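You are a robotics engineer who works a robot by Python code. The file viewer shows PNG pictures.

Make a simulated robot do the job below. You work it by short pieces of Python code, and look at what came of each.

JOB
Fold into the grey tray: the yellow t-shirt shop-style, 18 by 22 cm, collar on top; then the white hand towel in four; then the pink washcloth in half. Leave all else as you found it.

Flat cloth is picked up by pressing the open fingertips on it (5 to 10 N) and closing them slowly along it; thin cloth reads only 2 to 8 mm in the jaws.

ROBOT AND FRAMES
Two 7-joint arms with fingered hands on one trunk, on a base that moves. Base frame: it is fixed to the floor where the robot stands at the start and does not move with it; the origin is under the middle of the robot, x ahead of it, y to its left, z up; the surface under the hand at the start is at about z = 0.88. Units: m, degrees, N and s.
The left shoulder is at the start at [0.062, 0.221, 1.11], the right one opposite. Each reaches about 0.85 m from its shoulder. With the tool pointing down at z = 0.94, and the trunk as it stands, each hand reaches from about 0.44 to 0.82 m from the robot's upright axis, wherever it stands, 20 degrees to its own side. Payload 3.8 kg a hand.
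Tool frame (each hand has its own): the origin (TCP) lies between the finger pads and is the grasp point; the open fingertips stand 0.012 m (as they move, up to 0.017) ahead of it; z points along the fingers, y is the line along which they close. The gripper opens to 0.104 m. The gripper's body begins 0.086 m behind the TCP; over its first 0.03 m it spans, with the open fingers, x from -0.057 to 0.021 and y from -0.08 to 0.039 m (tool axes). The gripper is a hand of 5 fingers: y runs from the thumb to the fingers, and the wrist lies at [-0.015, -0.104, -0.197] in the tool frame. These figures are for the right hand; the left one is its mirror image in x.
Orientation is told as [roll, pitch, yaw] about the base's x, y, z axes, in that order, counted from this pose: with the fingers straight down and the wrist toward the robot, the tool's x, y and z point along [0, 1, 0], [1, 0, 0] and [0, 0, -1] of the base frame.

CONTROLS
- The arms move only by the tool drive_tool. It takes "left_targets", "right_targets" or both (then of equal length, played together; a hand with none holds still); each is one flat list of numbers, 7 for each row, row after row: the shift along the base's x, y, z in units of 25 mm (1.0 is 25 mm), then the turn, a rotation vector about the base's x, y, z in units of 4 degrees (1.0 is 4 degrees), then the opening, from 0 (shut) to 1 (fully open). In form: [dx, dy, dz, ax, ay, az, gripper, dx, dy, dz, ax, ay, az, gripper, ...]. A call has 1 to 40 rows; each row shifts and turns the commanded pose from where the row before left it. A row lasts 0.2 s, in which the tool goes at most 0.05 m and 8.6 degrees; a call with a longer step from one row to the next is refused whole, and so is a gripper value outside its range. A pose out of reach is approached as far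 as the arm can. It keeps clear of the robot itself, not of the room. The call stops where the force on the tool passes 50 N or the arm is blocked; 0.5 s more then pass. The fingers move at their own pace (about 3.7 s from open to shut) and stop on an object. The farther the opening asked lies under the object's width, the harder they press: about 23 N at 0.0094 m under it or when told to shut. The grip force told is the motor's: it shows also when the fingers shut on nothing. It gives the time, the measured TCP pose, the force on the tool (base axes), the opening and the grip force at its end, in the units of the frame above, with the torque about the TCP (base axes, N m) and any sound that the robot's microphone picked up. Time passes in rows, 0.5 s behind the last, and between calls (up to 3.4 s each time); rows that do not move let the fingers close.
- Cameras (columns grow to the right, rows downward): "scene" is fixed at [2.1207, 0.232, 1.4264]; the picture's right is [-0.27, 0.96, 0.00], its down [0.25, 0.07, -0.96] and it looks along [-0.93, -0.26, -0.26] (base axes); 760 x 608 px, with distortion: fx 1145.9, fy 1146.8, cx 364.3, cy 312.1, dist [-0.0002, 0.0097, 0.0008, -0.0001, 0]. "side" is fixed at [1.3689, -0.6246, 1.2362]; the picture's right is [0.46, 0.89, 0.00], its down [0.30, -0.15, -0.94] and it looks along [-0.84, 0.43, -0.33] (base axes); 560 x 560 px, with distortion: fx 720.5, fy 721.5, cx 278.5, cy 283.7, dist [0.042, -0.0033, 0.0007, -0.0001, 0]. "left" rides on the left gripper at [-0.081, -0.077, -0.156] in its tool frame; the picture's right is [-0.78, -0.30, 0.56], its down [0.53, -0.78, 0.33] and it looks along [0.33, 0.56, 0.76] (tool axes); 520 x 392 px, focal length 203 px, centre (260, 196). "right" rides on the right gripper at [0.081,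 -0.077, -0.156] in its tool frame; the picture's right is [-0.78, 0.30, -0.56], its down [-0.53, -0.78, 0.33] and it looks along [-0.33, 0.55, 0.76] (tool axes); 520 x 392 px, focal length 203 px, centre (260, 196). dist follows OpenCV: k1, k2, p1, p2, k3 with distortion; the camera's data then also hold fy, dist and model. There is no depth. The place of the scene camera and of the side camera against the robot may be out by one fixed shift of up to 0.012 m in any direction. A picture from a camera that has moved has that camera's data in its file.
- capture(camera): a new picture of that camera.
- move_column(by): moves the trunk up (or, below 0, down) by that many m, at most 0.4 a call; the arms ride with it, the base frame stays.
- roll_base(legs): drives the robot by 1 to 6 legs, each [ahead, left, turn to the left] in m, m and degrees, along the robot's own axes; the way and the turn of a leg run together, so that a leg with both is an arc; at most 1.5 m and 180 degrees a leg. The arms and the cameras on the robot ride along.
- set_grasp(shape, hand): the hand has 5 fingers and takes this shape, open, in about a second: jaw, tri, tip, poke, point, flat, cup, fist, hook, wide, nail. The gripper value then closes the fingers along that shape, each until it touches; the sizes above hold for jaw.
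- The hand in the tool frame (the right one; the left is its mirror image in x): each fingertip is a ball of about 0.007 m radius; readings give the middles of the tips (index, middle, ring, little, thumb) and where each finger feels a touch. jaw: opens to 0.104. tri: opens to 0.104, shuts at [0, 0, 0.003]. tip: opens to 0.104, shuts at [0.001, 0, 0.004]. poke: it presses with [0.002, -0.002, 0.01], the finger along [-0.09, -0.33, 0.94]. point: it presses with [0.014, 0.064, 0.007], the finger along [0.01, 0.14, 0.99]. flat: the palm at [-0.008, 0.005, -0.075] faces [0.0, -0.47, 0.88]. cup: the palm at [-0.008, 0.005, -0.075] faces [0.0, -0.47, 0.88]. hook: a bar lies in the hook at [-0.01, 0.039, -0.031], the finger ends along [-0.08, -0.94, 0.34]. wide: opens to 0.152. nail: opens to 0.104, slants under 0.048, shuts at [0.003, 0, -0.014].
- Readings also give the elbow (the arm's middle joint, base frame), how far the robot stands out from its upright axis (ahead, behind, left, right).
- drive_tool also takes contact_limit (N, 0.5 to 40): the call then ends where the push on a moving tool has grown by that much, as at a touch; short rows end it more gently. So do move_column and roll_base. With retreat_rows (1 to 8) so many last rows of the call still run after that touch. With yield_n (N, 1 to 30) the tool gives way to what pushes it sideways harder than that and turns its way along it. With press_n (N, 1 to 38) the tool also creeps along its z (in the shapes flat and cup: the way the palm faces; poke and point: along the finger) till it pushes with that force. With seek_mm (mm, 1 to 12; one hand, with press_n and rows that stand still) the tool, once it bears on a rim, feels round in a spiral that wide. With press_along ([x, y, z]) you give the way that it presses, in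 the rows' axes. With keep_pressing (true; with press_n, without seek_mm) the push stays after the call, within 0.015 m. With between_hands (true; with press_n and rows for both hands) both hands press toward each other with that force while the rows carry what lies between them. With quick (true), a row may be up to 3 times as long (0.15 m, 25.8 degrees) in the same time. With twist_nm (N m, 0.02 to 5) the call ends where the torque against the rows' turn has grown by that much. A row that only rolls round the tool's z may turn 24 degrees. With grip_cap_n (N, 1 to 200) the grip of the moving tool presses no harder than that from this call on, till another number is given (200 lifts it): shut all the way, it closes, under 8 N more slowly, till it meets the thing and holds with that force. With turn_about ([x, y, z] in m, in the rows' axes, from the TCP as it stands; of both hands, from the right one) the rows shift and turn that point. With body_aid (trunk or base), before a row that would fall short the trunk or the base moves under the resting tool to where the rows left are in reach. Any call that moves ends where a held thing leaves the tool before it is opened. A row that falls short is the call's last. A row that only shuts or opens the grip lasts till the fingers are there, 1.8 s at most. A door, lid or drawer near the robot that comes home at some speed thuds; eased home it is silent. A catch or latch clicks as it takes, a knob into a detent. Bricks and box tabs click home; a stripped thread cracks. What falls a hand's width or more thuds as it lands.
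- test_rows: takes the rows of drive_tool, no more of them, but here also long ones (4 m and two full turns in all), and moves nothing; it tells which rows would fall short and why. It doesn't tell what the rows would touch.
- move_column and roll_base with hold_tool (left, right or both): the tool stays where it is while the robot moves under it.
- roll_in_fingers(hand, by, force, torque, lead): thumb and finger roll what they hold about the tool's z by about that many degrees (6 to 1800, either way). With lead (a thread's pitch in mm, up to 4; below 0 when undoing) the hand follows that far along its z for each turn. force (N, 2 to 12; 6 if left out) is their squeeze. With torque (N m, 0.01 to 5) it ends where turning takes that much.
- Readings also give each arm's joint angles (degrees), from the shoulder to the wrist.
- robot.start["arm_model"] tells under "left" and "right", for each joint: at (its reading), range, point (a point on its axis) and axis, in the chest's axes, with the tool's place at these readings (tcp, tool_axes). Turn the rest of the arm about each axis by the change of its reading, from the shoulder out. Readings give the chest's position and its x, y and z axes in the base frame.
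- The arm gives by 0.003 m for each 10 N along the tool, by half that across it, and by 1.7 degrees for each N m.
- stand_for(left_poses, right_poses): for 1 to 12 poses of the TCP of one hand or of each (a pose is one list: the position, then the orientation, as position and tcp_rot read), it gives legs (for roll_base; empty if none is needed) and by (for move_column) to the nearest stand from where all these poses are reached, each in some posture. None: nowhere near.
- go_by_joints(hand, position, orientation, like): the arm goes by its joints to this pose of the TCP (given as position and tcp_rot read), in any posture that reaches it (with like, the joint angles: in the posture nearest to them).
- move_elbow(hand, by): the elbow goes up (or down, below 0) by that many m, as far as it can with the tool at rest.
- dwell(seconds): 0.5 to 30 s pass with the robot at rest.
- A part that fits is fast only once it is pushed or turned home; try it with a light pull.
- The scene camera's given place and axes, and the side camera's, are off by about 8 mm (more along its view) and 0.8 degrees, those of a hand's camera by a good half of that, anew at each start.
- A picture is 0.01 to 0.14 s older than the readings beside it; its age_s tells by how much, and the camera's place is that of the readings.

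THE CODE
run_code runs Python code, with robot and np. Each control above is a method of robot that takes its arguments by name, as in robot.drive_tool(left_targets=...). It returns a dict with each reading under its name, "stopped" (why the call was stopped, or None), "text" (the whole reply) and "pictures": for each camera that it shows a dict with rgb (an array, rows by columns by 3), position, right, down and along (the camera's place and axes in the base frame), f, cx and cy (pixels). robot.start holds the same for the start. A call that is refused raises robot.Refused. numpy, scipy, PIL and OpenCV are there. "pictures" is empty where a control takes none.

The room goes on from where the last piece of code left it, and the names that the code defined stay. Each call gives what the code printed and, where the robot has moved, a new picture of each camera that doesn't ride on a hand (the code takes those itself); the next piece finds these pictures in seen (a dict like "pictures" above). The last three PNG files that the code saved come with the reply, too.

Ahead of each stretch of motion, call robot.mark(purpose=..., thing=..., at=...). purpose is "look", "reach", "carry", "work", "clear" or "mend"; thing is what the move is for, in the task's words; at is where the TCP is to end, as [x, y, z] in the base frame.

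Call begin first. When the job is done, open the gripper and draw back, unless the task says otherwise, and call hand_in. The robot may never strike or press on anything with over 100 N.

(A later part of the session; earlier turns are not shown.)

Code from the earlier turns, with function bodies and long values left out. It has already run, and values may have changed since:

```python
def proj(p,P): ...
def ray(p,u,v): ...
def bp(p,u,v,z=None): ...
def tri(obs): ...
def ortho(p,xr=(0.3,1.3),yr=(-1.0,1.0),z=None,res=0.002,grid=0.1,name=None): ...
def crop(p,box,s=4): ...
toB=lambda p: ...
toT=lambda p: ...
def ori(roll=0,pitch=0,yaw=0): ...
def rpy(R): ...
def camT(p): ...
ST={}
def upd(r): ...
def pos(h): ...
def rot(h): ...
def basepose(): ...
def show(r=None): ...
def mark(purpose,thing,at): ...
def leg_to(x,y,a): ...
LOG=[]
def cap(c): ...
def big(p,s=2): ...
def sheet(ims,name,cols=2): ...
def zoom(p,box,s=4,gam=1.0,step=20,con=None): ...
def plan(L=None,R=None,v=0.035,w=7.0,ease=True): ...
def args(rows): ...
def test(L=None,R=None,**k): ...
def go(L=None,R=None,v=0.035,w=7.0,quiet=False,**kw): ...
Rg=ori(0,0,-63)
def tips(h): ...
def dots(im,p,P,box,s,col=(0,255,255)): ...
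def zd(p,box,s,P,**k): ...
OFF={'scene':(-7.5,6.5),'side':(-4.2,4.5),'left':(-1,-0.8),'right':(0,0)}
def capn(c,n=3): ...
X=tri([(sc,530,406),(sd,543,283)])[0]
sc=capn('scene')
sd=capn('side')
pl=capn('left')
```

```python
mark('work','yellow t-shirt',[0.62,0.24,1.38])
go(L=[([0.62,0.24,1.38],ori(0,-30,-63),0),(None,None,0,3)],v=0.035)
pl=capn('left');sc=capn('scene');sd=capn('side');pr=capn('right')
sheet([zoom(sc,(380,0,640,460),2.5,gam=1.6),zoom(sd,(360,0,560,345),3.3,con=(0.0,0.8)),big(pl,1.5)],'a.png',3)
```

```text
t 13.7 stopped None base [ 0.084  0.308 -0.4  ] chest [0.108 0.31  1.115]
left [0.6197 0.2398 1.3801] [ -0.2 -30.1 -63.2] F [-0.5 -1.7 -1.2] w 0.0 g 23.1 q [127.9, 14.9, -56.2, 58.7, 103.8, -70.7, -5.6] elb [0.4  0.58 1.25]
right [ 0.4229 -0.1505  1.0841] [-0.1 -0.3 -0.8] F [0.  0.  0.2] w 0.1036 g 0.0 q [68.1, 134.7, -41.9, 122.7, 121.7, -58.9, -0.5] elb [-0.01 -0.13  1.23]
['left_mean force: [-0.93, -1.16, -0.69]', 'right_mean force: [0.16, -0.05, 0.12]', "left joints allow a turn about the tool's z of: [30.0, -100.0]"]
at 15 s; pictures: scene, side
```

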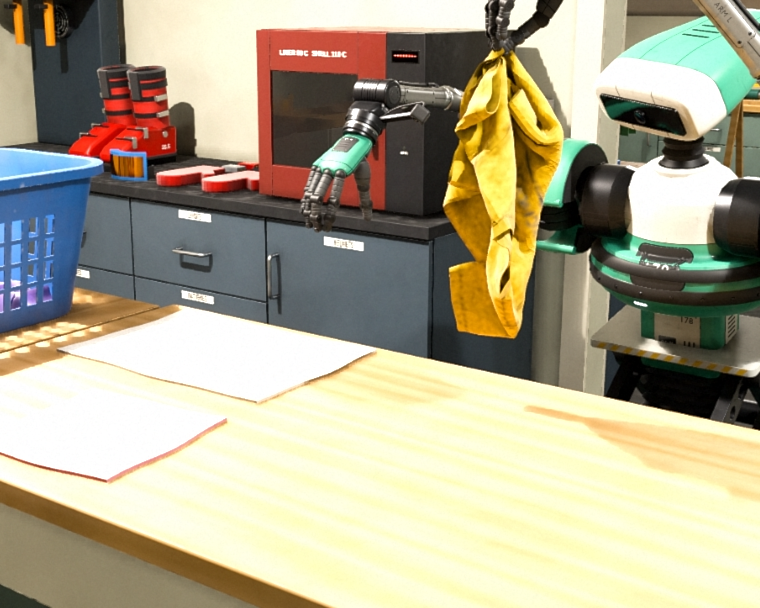

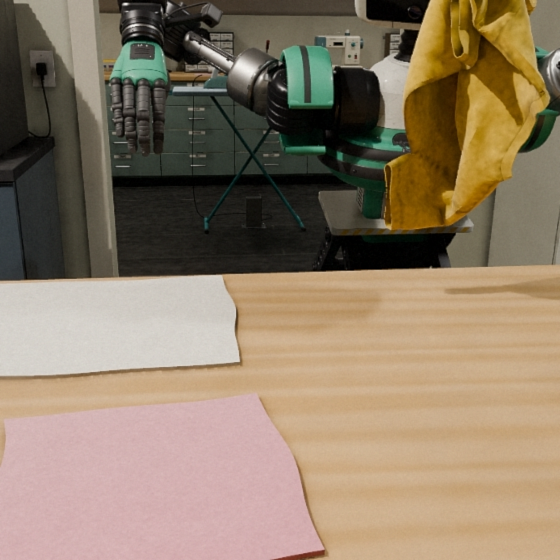

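View /workdir/runs/start0/a.png

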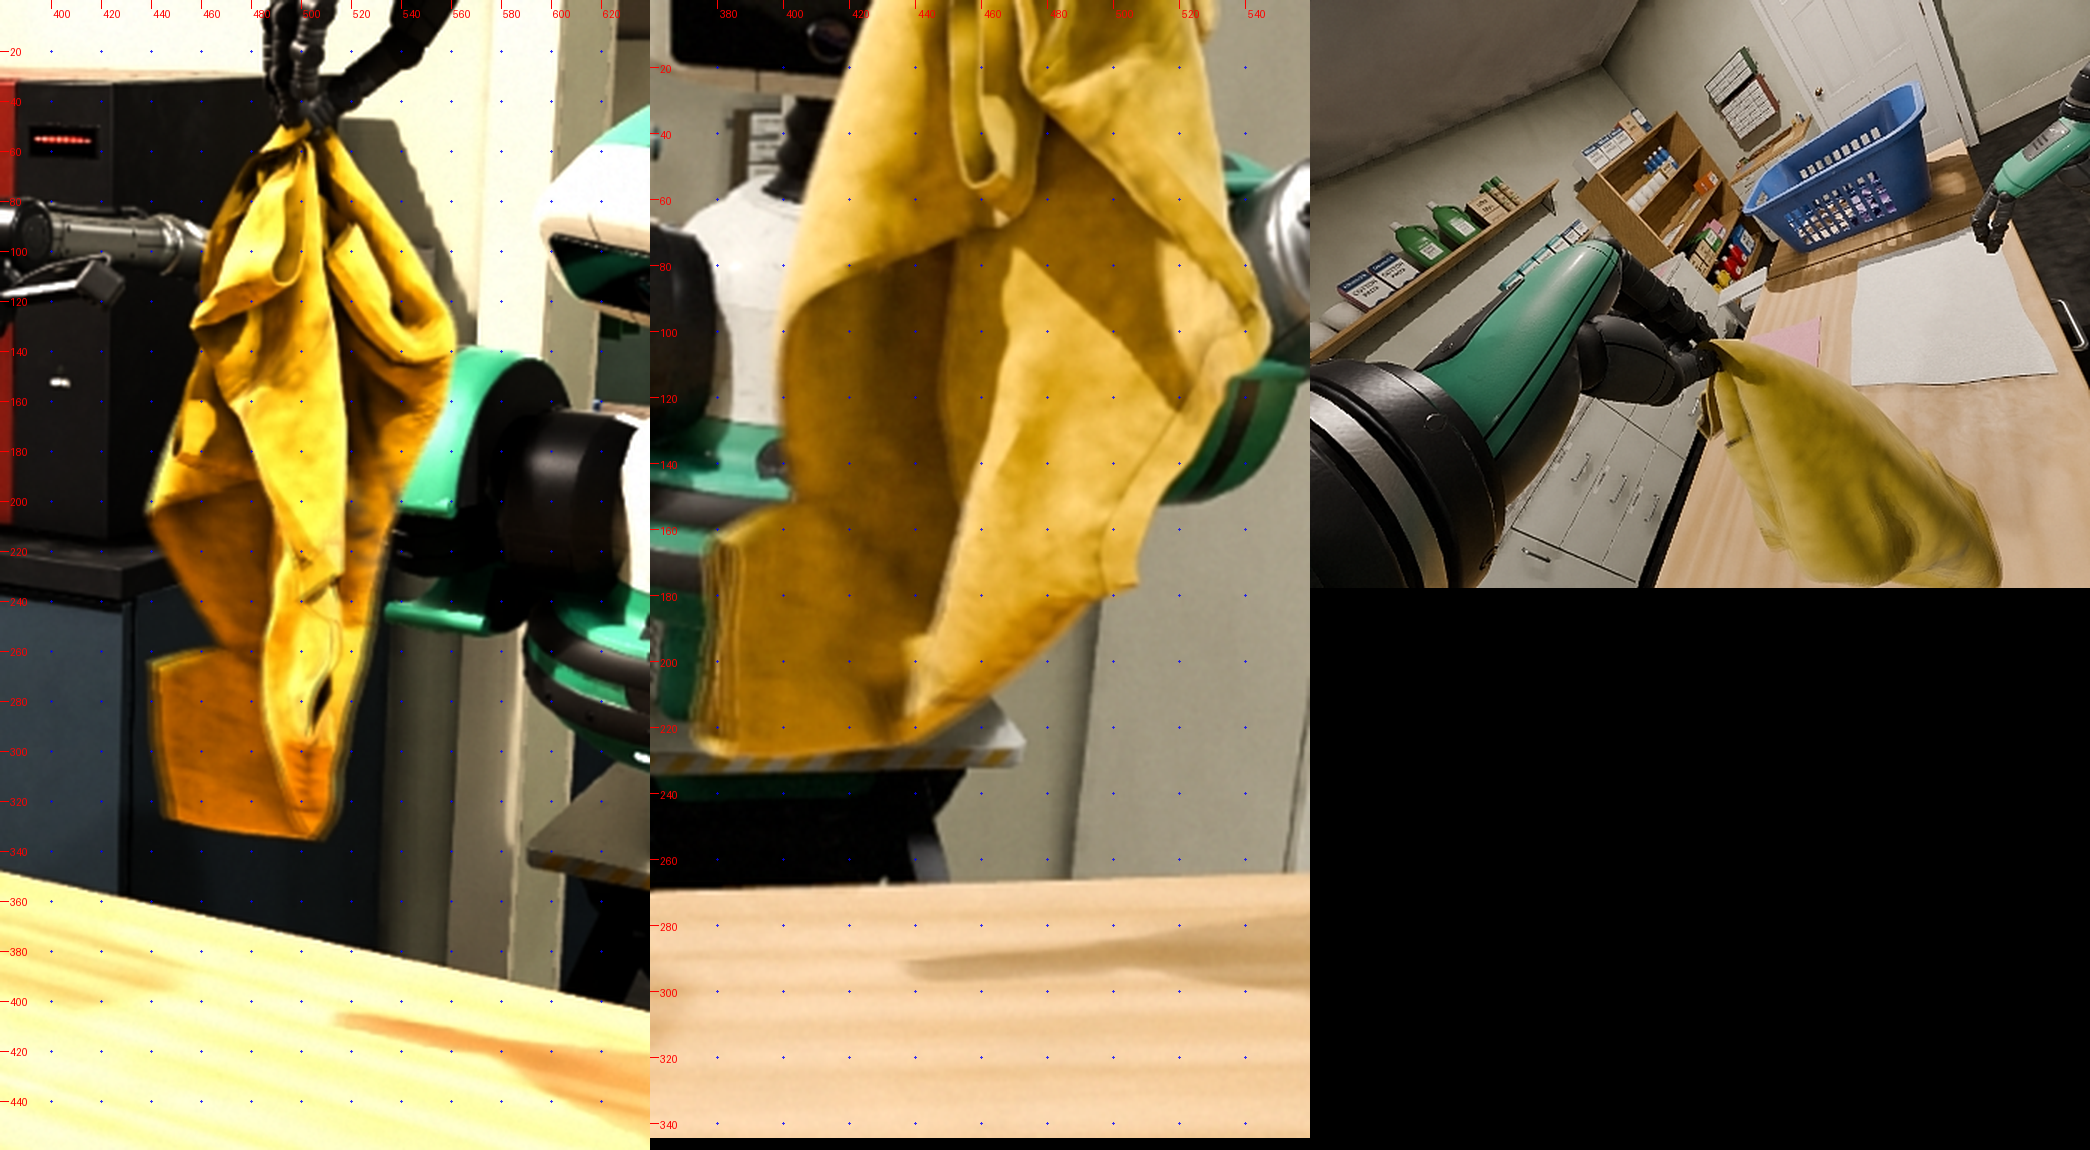

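```python
pl=capn('left',1);sc=capn('scene',1);sd=capn('side',1)
sheet([zoom(sc,(420,20,590,350),4,gam=1.5),zoom(sd,(360,0,560,250),5,con=(0.0,0.75))],'a.png',3)
zoom(pl,(220,190,520,392),5,con=(0,0.8)).save('l.png')
```

```text
at 18 s; pictures: a.png, l.png
```

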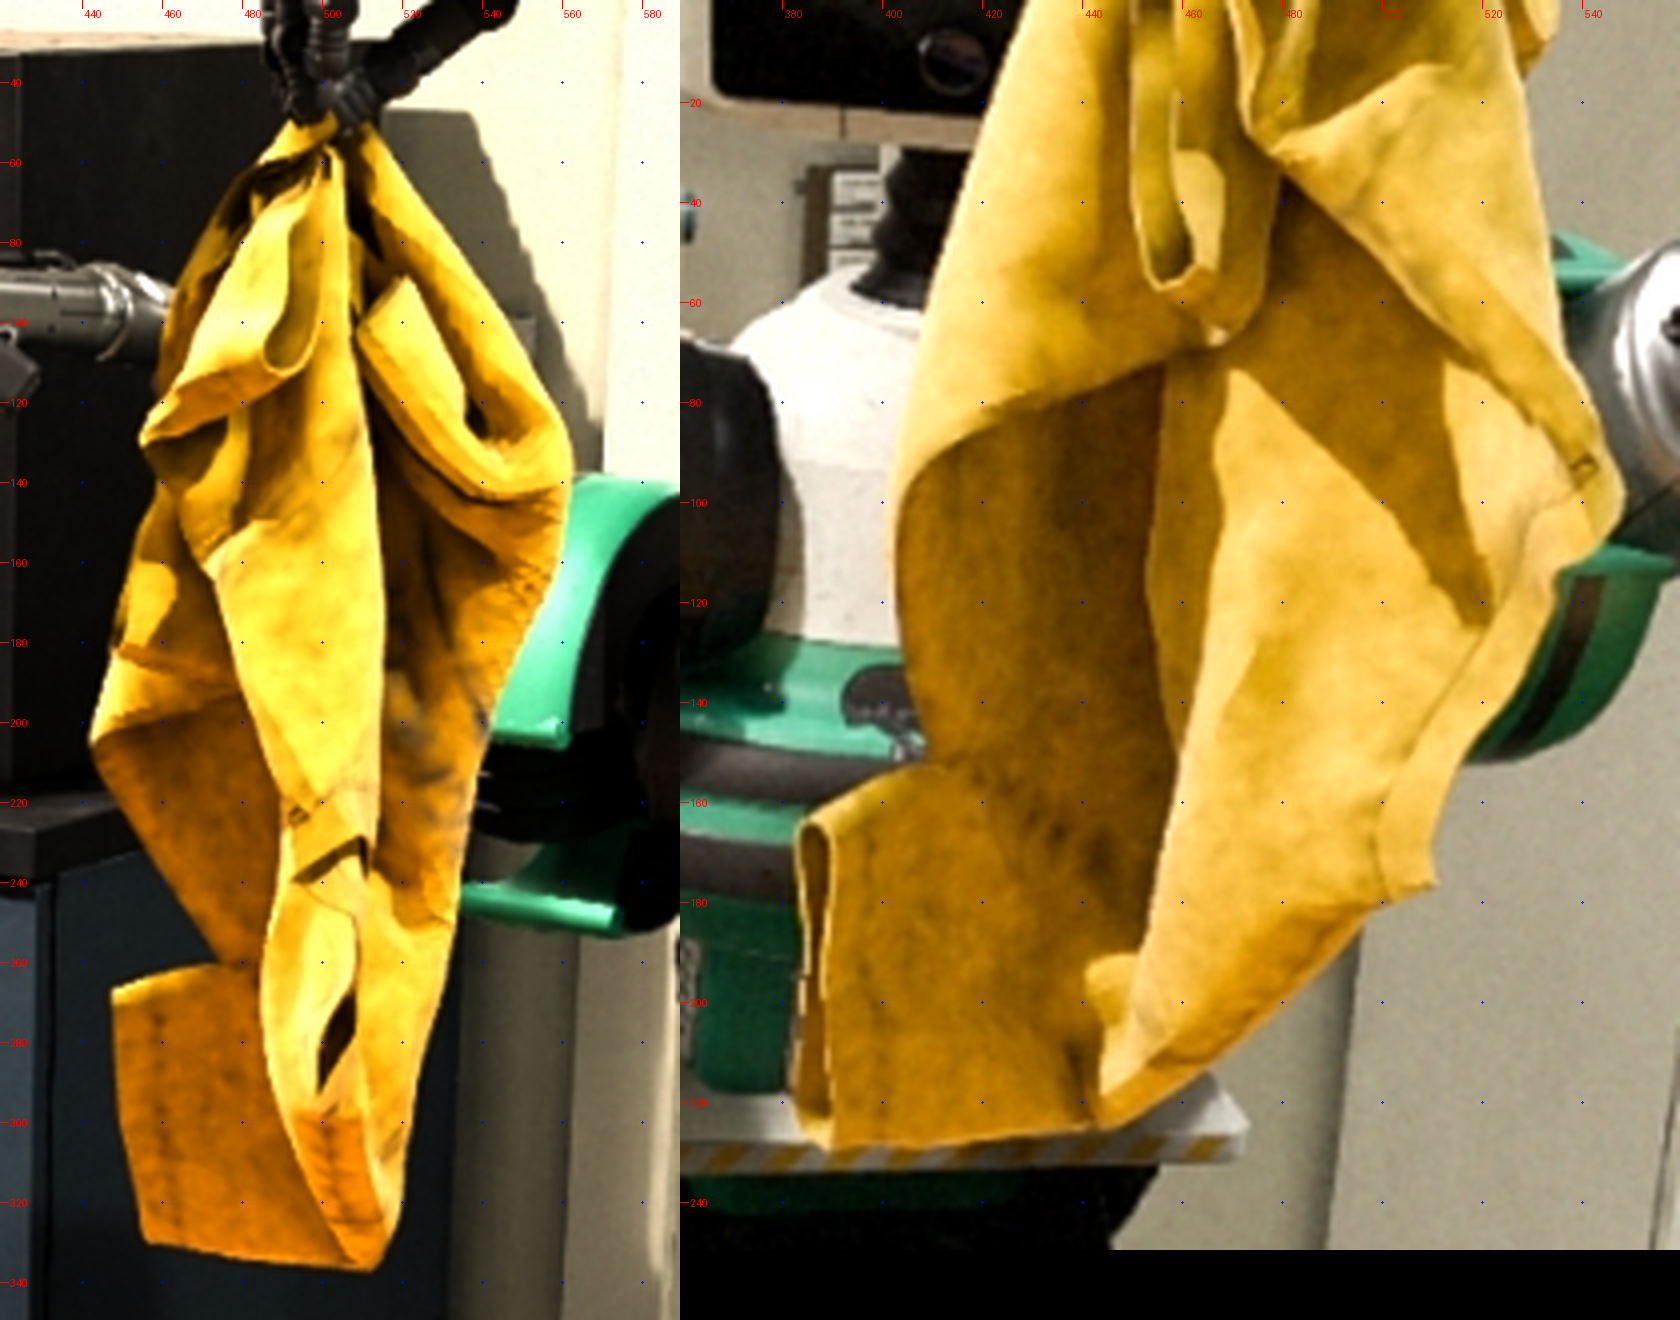

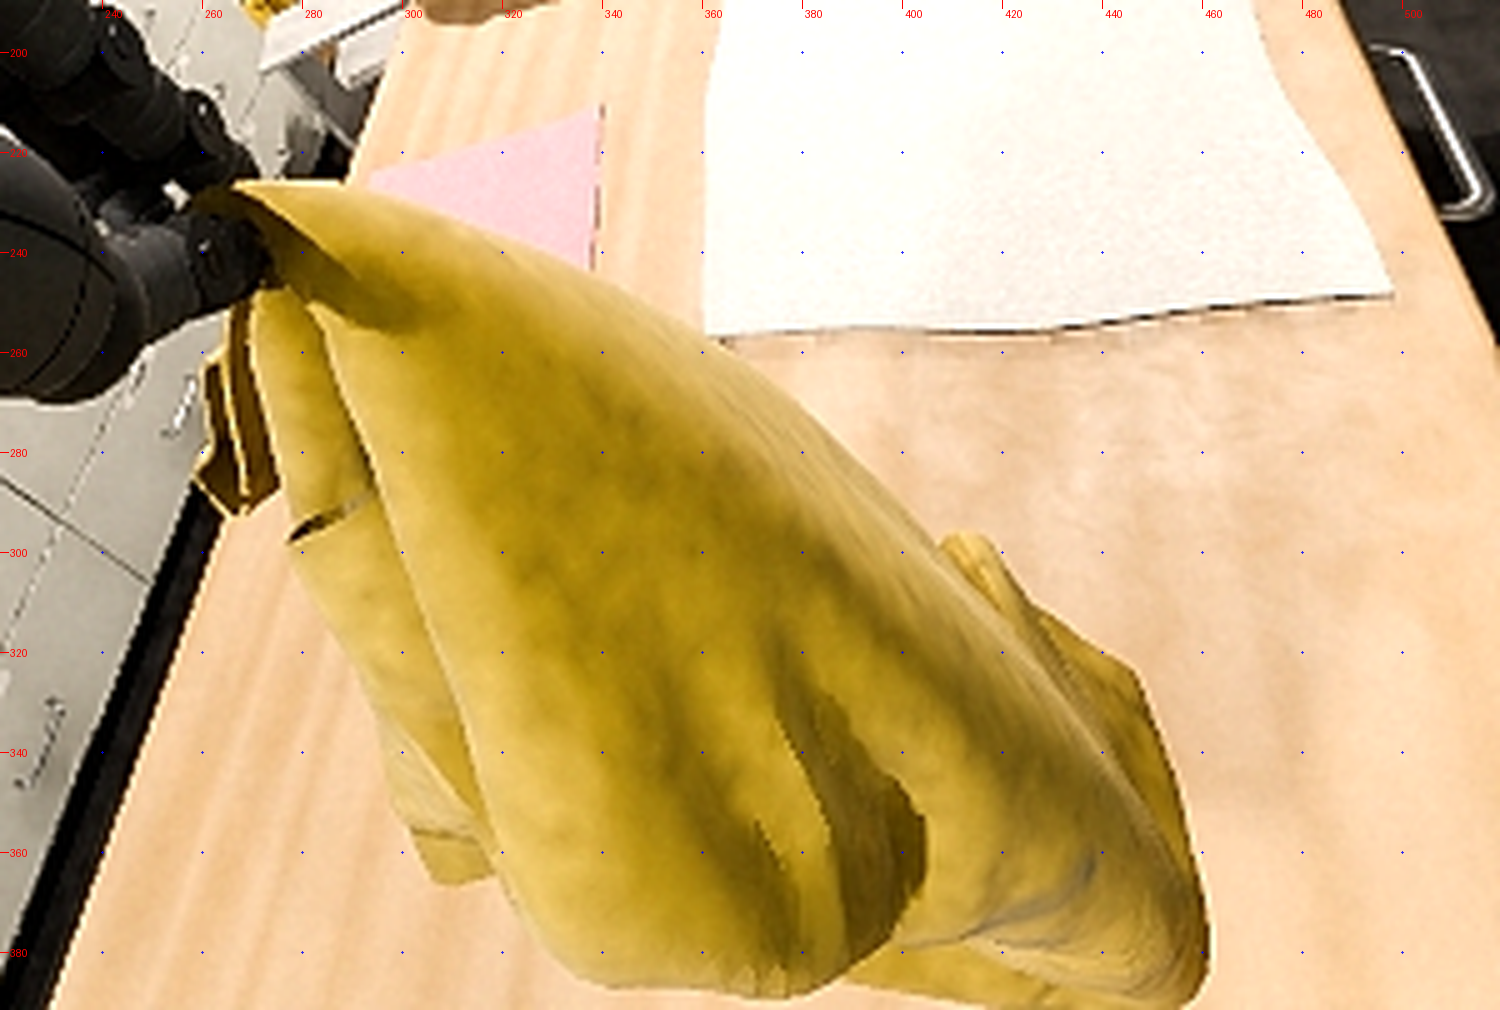

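```python
F={}
for n,(a,b) in dict(neckA=((503,298),(510,176)),shA=((512,336),(443,225)),slA_top=((456,330),(388,228)),slA_bot=((448,267),(386,164)),neckB=((500,236),(548,100)),shB=((470,160),(481,30)),mark=((494,223),(540,92)),side=((443,204),(403,97))).items():
    X,e=tri([(sc,*a),(sd,*b)]);F[n]=X;print(n,X,np.round(e,4))
for a,b in(('neckA','shA'),('neckA','neckB'),('neckB','shB'),('shA','slA_top'),('slA_top','slA_bot')): print(a,b,np.linalg.norm(F[a]-F[b]))
```

```text
neckA [0.6696 0.2831 1.072 ] [0.0009 0.0009]
shA [0.5667 0.2421 0.9887] [0.0015 0.0015]
slA_top [0.5801 0.1611 0.9886] [0.0004 0.0004]
slA_bot [0.5887 0.1511 1.0777] [0.0009 0.0009]
neckB [0.7104 0.2985 1.1618] [0.0031 0.0031]
shB [0.6689 0.2295 1.2392] [0.0009 0.0009]
mark [0.7082 0.2885 1.1732] [0.0002 0.0002]
side [0.6176 0.1592 1.1667] [0.004 0.004]
neckA shA 0.1385726121271875
neckA neckB 0.0998093738056435
neckB shB 0.11172432942221437
shA slA_top 0.0821408779704386
slA_top slA_bot 0.09007667202749521
at 18 s; pictures: none, as the robot has not moved
```

```python
W=[([0.67,0.17,1.32],ori(0,-27,-66),0),([0.69,0.15,1.275],ori(0,-25,-70),0,2),([0.69,0.19,1.235],ori(0,-22,-72),0,2),([0.65,0.49,0.96],ori(0,0,-72),0)]
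test(L=W)
mark('work','yellow t-shirt',[0.65,0.49,0.96])
go(L=W,v=0.03)
pl=capn('left',1);sc=capn('scene',2);sd=capn('side',2)
sheet([zoom(sc,(360,320,720,500),3.5,gam=1.6),zoom(sd,(300,220,560,360),3.3,con=(0.0,0.8)),big(pl,2)],'a.png',2)
```

```text
19 rows: every row is in reach
left fingertips at the last pose, as now bent (base frame): [[0.774, 0.225, 0.955], [0.792, 0.23, 0.956], [0.808, 0.229, 0.959], [0.824, 0.227, 0.972], [0.781, 0.239, 0.957]]
t 23.2 stopped None base [ 0.084  0.308 -0.4  ] chest [0.107 0.31  1.117]
left [0.6498 0.4903 0.9604] [  0.    0.1 -71.8] F [ 0.1 -0.2  0.6] w 0.0 g 23.4 q [93.9, 53.6, -73.0, 87.6, 108.5, -72.3, -39.7] elb [0.35 0.75 1.1 ]
right [ 0.4231 -0.1507  1.0841] [-0.1 -0.3 -0.8] F [-0.1  0.2  0.1] w 0.1036 g 0.1 q [68.0, 134.6, -42.1, 122.8, 121.5, -58.7, -0.4] elb [-0.01 -0.13  1.23]
["left joints allow a turn about the tool's z of: [80.0, -220.0]"]
at 23 s; pictures: scene, side
```

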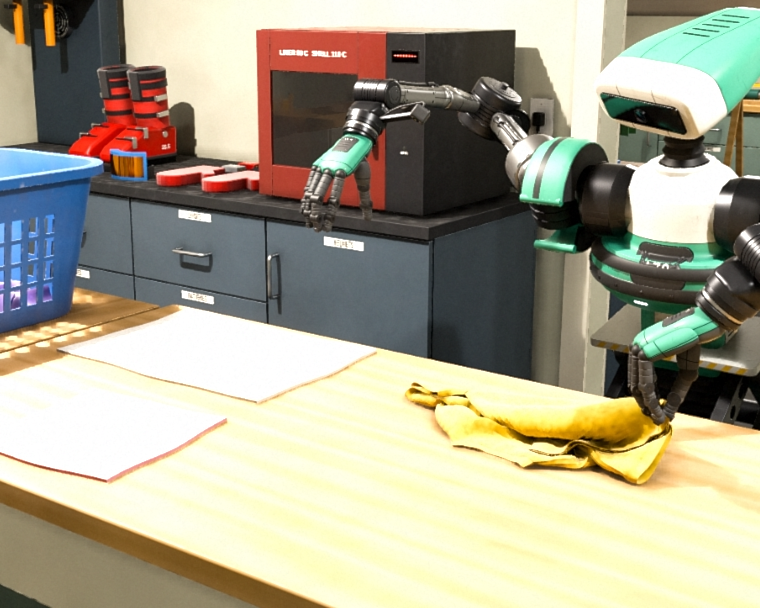

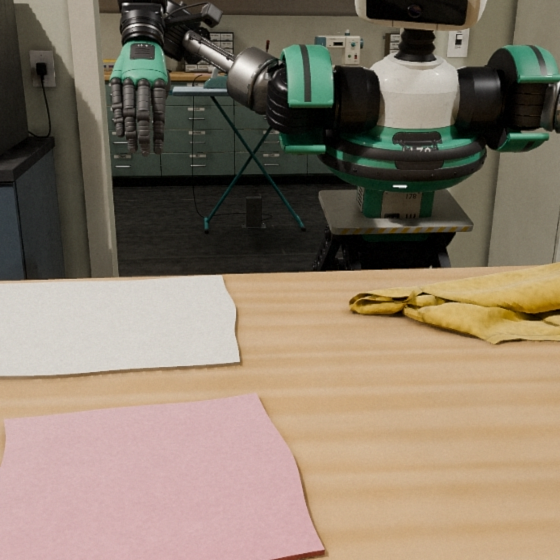

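View /workdir/runs/start0/a.png

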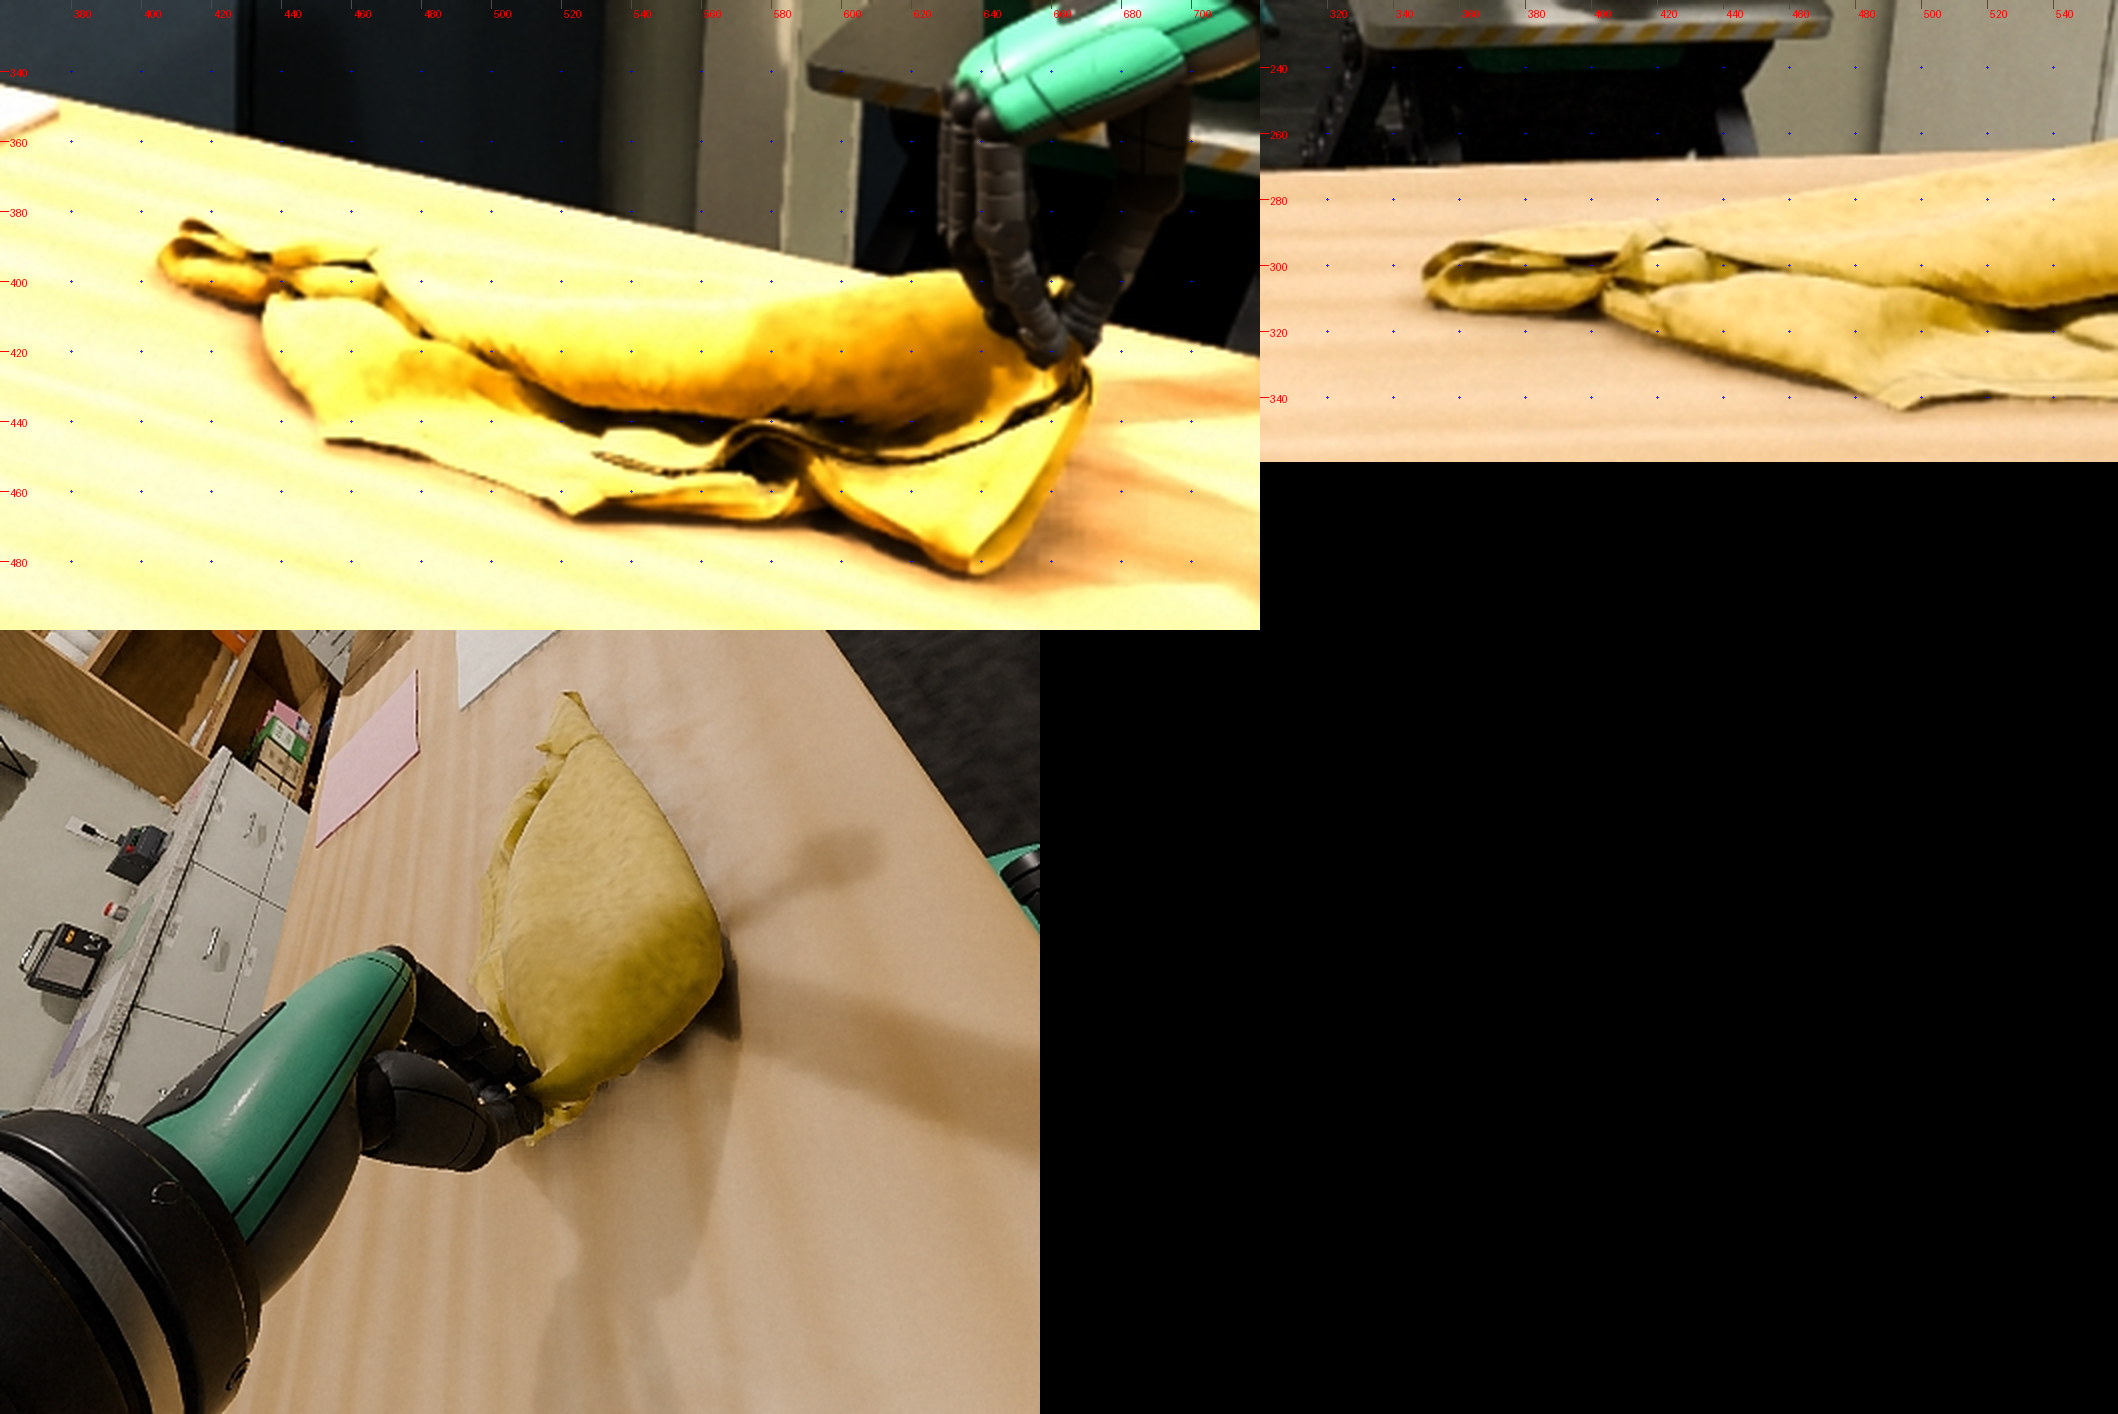

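```python
for n,q in dict(neckA=(453,445),neckB=(523,466),shA=(437,404),shB=(585,466),slB=(638,483),hemc=(530,450)).items(): print(n,bp(sc,*q,0.886))
print(tri([(sc,453,445),(sd,494,343)]),tri([(sc,437,404),(sd,405,310)]))
mark('clear','yellow t-shirt',[0.65,0.49,1.0])
go(L=[([0.645,0.495,0.94],None,0,1),(None,None,0.35,1),([0.655,0.49,1.0],None,0.45,2)],quiet=True)
mark('reach','yellow t-shirt',[0.72,0.44,1.02])
Lw=[([0.72,0.44,1.02],ori(0,0,-20),0.45)]; Rw=[([0.66,0.19,1.02],ori(0,0,35),0.45)]
test(L=Lw,R=Rw)
```

```text
neckA [0.7311 0.2522 0.886 ]
neckB [0.7394 0.3571 0.886 ]
shA [0.6118 0.1521 0.886 ]
shB [0.6947 0.4178 0.886 ]
slB [0.7049 0.4903 0.886 ]
hemc [0.6881 0.3393 0.886 ]
(array([0.736 , 0.2546, 0.8859]), [0.0021450182896152075, 0.0021450182896152054]) (array([0.6434, 0.1714, 0.8967]), [0.0022701120306582237, 0.0022701120306582107])
["left joints allow a turn about the tool's z of: [60.0, -210.0]"]
12 rows: every row is in reach
left fingertips at the last pose, as now bent (base frame): [[0.848, 0.134, 1.016], [0.859, 0.147, 1.016], [0.87, 0.159, 1.02], [0.881, 0.17, 1.032], [0.805, 0.179, 1.017]]
right fingertips at the last pose, as now bent (base frame): [[0.74, -0.034, 1.018], [0.745, -0.05, 1.017], [0.749, -0.067, 1.021], [0.751, -0.082, 1.04], [0.628, -0.069, 1.019]]
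at 26 s; pictures: scene, side
```

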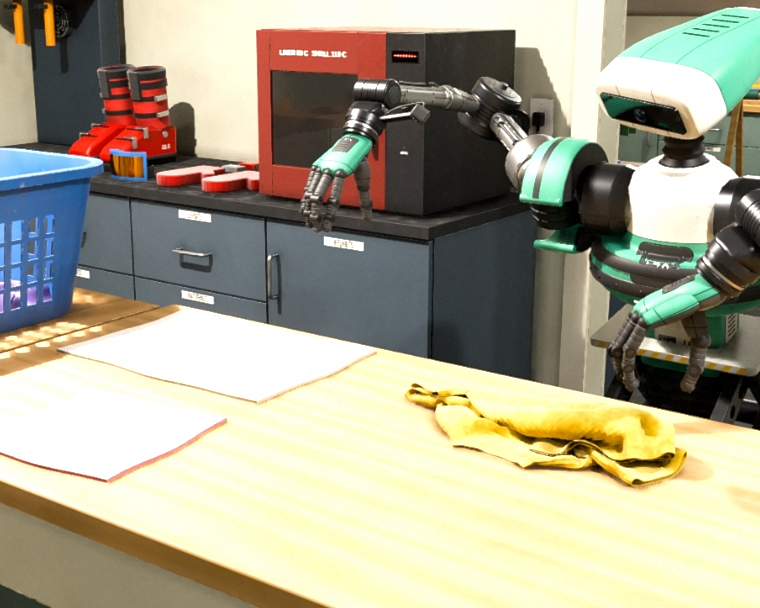

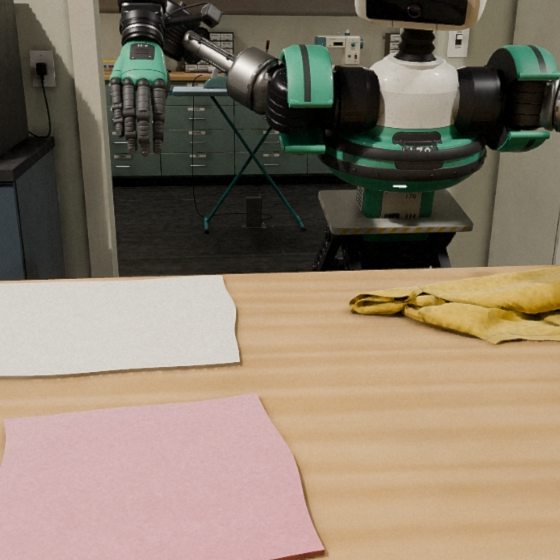

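```python
Lw=[([0.70,0.47,1.03],ori(0,0,-5),0.42)]; Rw=[([0.665,0.18,1.0],ori(0,0,-25),0.42)]
test(L=Lw,R=Rw)
mark('reach','yellow t-shirt',[0.665,0.18,1.0])
go(L=Lw,R=Rw,v=0.04)
pl=capn('left',2);pr=capn('right',2);sc=capn('scene',2);sd=capn('side',2)
sheet([big(pl,2),big(pr,2),ortho(pl,(0.5,0.8),(0.05,0.55),z=0.89,res=0.0005,grid=0.05),ortho(pr,(0.5,0.8),(0.05,0.55),z=0.89,res=0.0005,grid=0.05)],'b.png',2)
```

```text
12 rows: every row is in reach
left fingertips at the last pose, as now bent (base frame): [[0.845, 0.175, 1.025], [0.852, 0.19, 1.025], [0.86, 0.204, 1.029], [0.868, 0.218, 1.041], [0.793, 0.207, 1.026]]
right fingertips at the last pose, as now bent (base frame): [[0.731, -0.102, 0.997], [0.719, -0.115, 0.996], [0.707, -0.127, 1.0], [0.695, -0.136, 1.019], [0.645, -0.023, 0.998]]
t 28.3 stopped None base [ 0.084  0.308 -0.5  ] chest [0.108 0.31  1.118]
left [0.7011 0.4691 1.0301] [-0.1 -0.1 -5.2] F [ 0.4 -0.3  0.4] w 0.0441 g 0.1 q [108.9, 46.2, -82.1, 94.4, 71.3, -76.6, 44.9] elb [0.37 0.72 1.15]
right [0.6652 0.1811 1.0003] [  0.    0.1 -25. ] F [0.1 0.1 0. ] w 0.0444 g 0.1 q [-48.1, 146.7, 66.3, 99.6, 77.5, -79.0, 89.9] elb [ 0.37 -0.05  1.24]
["left joints allow a turn about the tool's z of: [110.0, -110.0]", "right joints allow a turn about the tool's z of: [10.0, -120.0]"]
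at 28 s; pictures: scene, side
```

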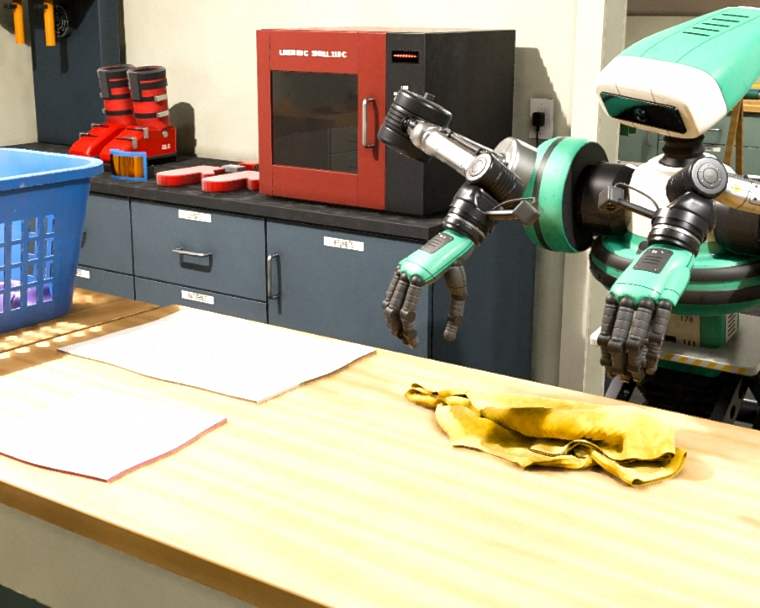

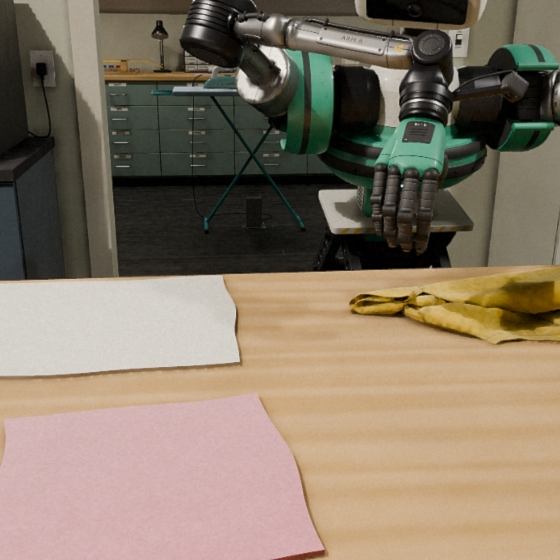

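View /workdir/runs/start0/b.png

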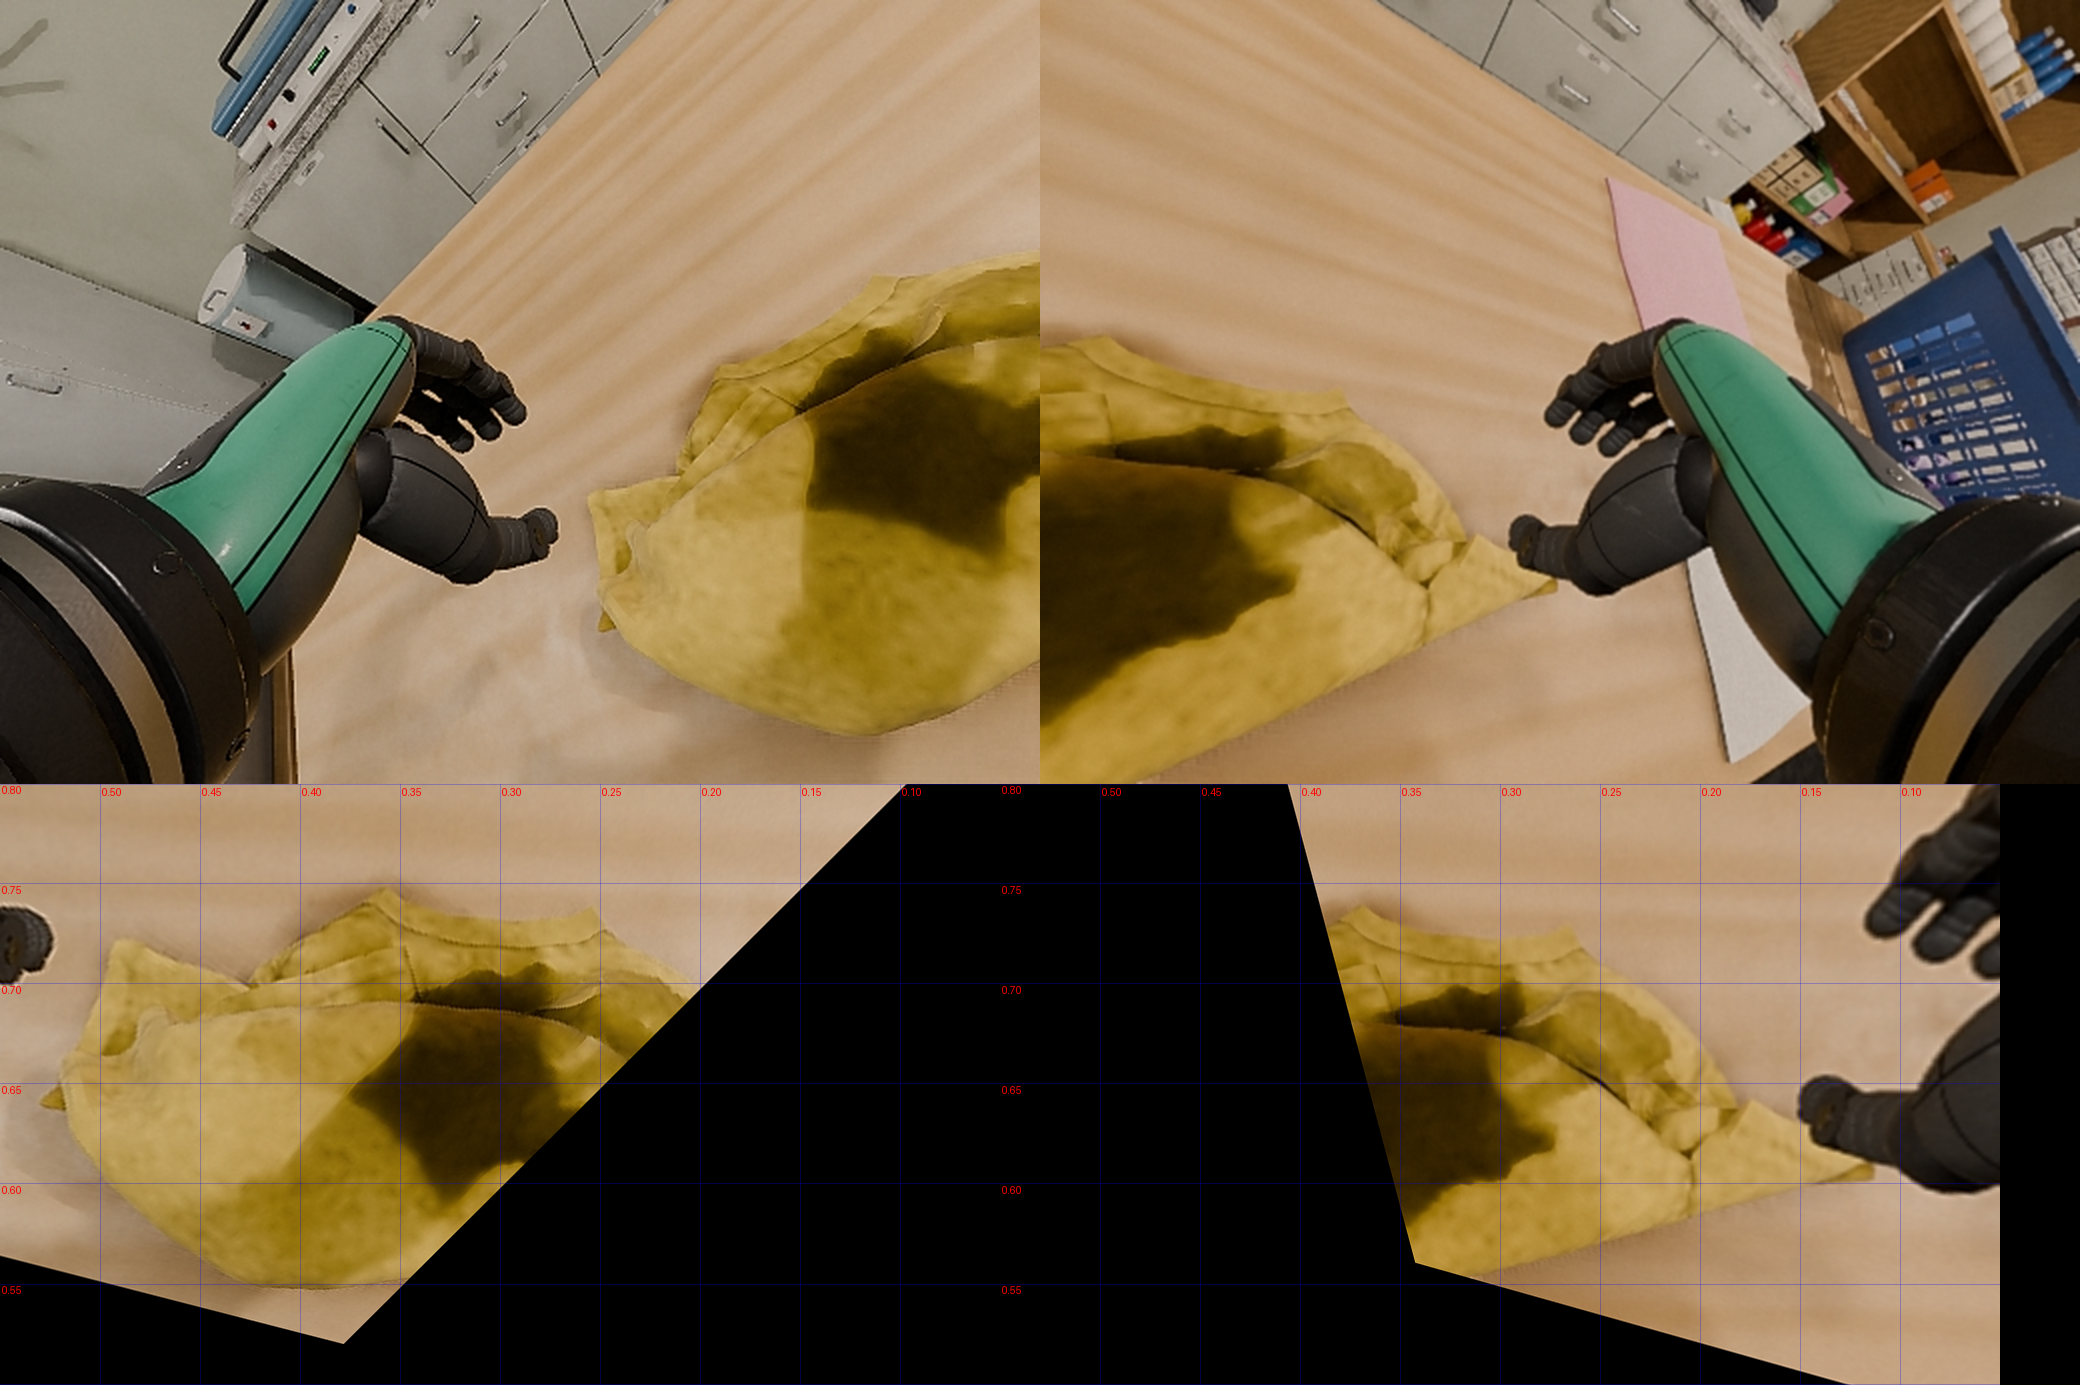

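```python
sheet([zd(pr,(200,160,330,300),7,tips('right'),gam=0.6,step=10),zd(pl,(190,160,320,300),7,tips('left'),gam=0.6,step=10)],'c.png')
zoom(pr,(100,170,270,340),7,con=(0.1,0.85),step=10).save('d.png')
```

```text
at 28 s; pictures: c.png, d.png
```

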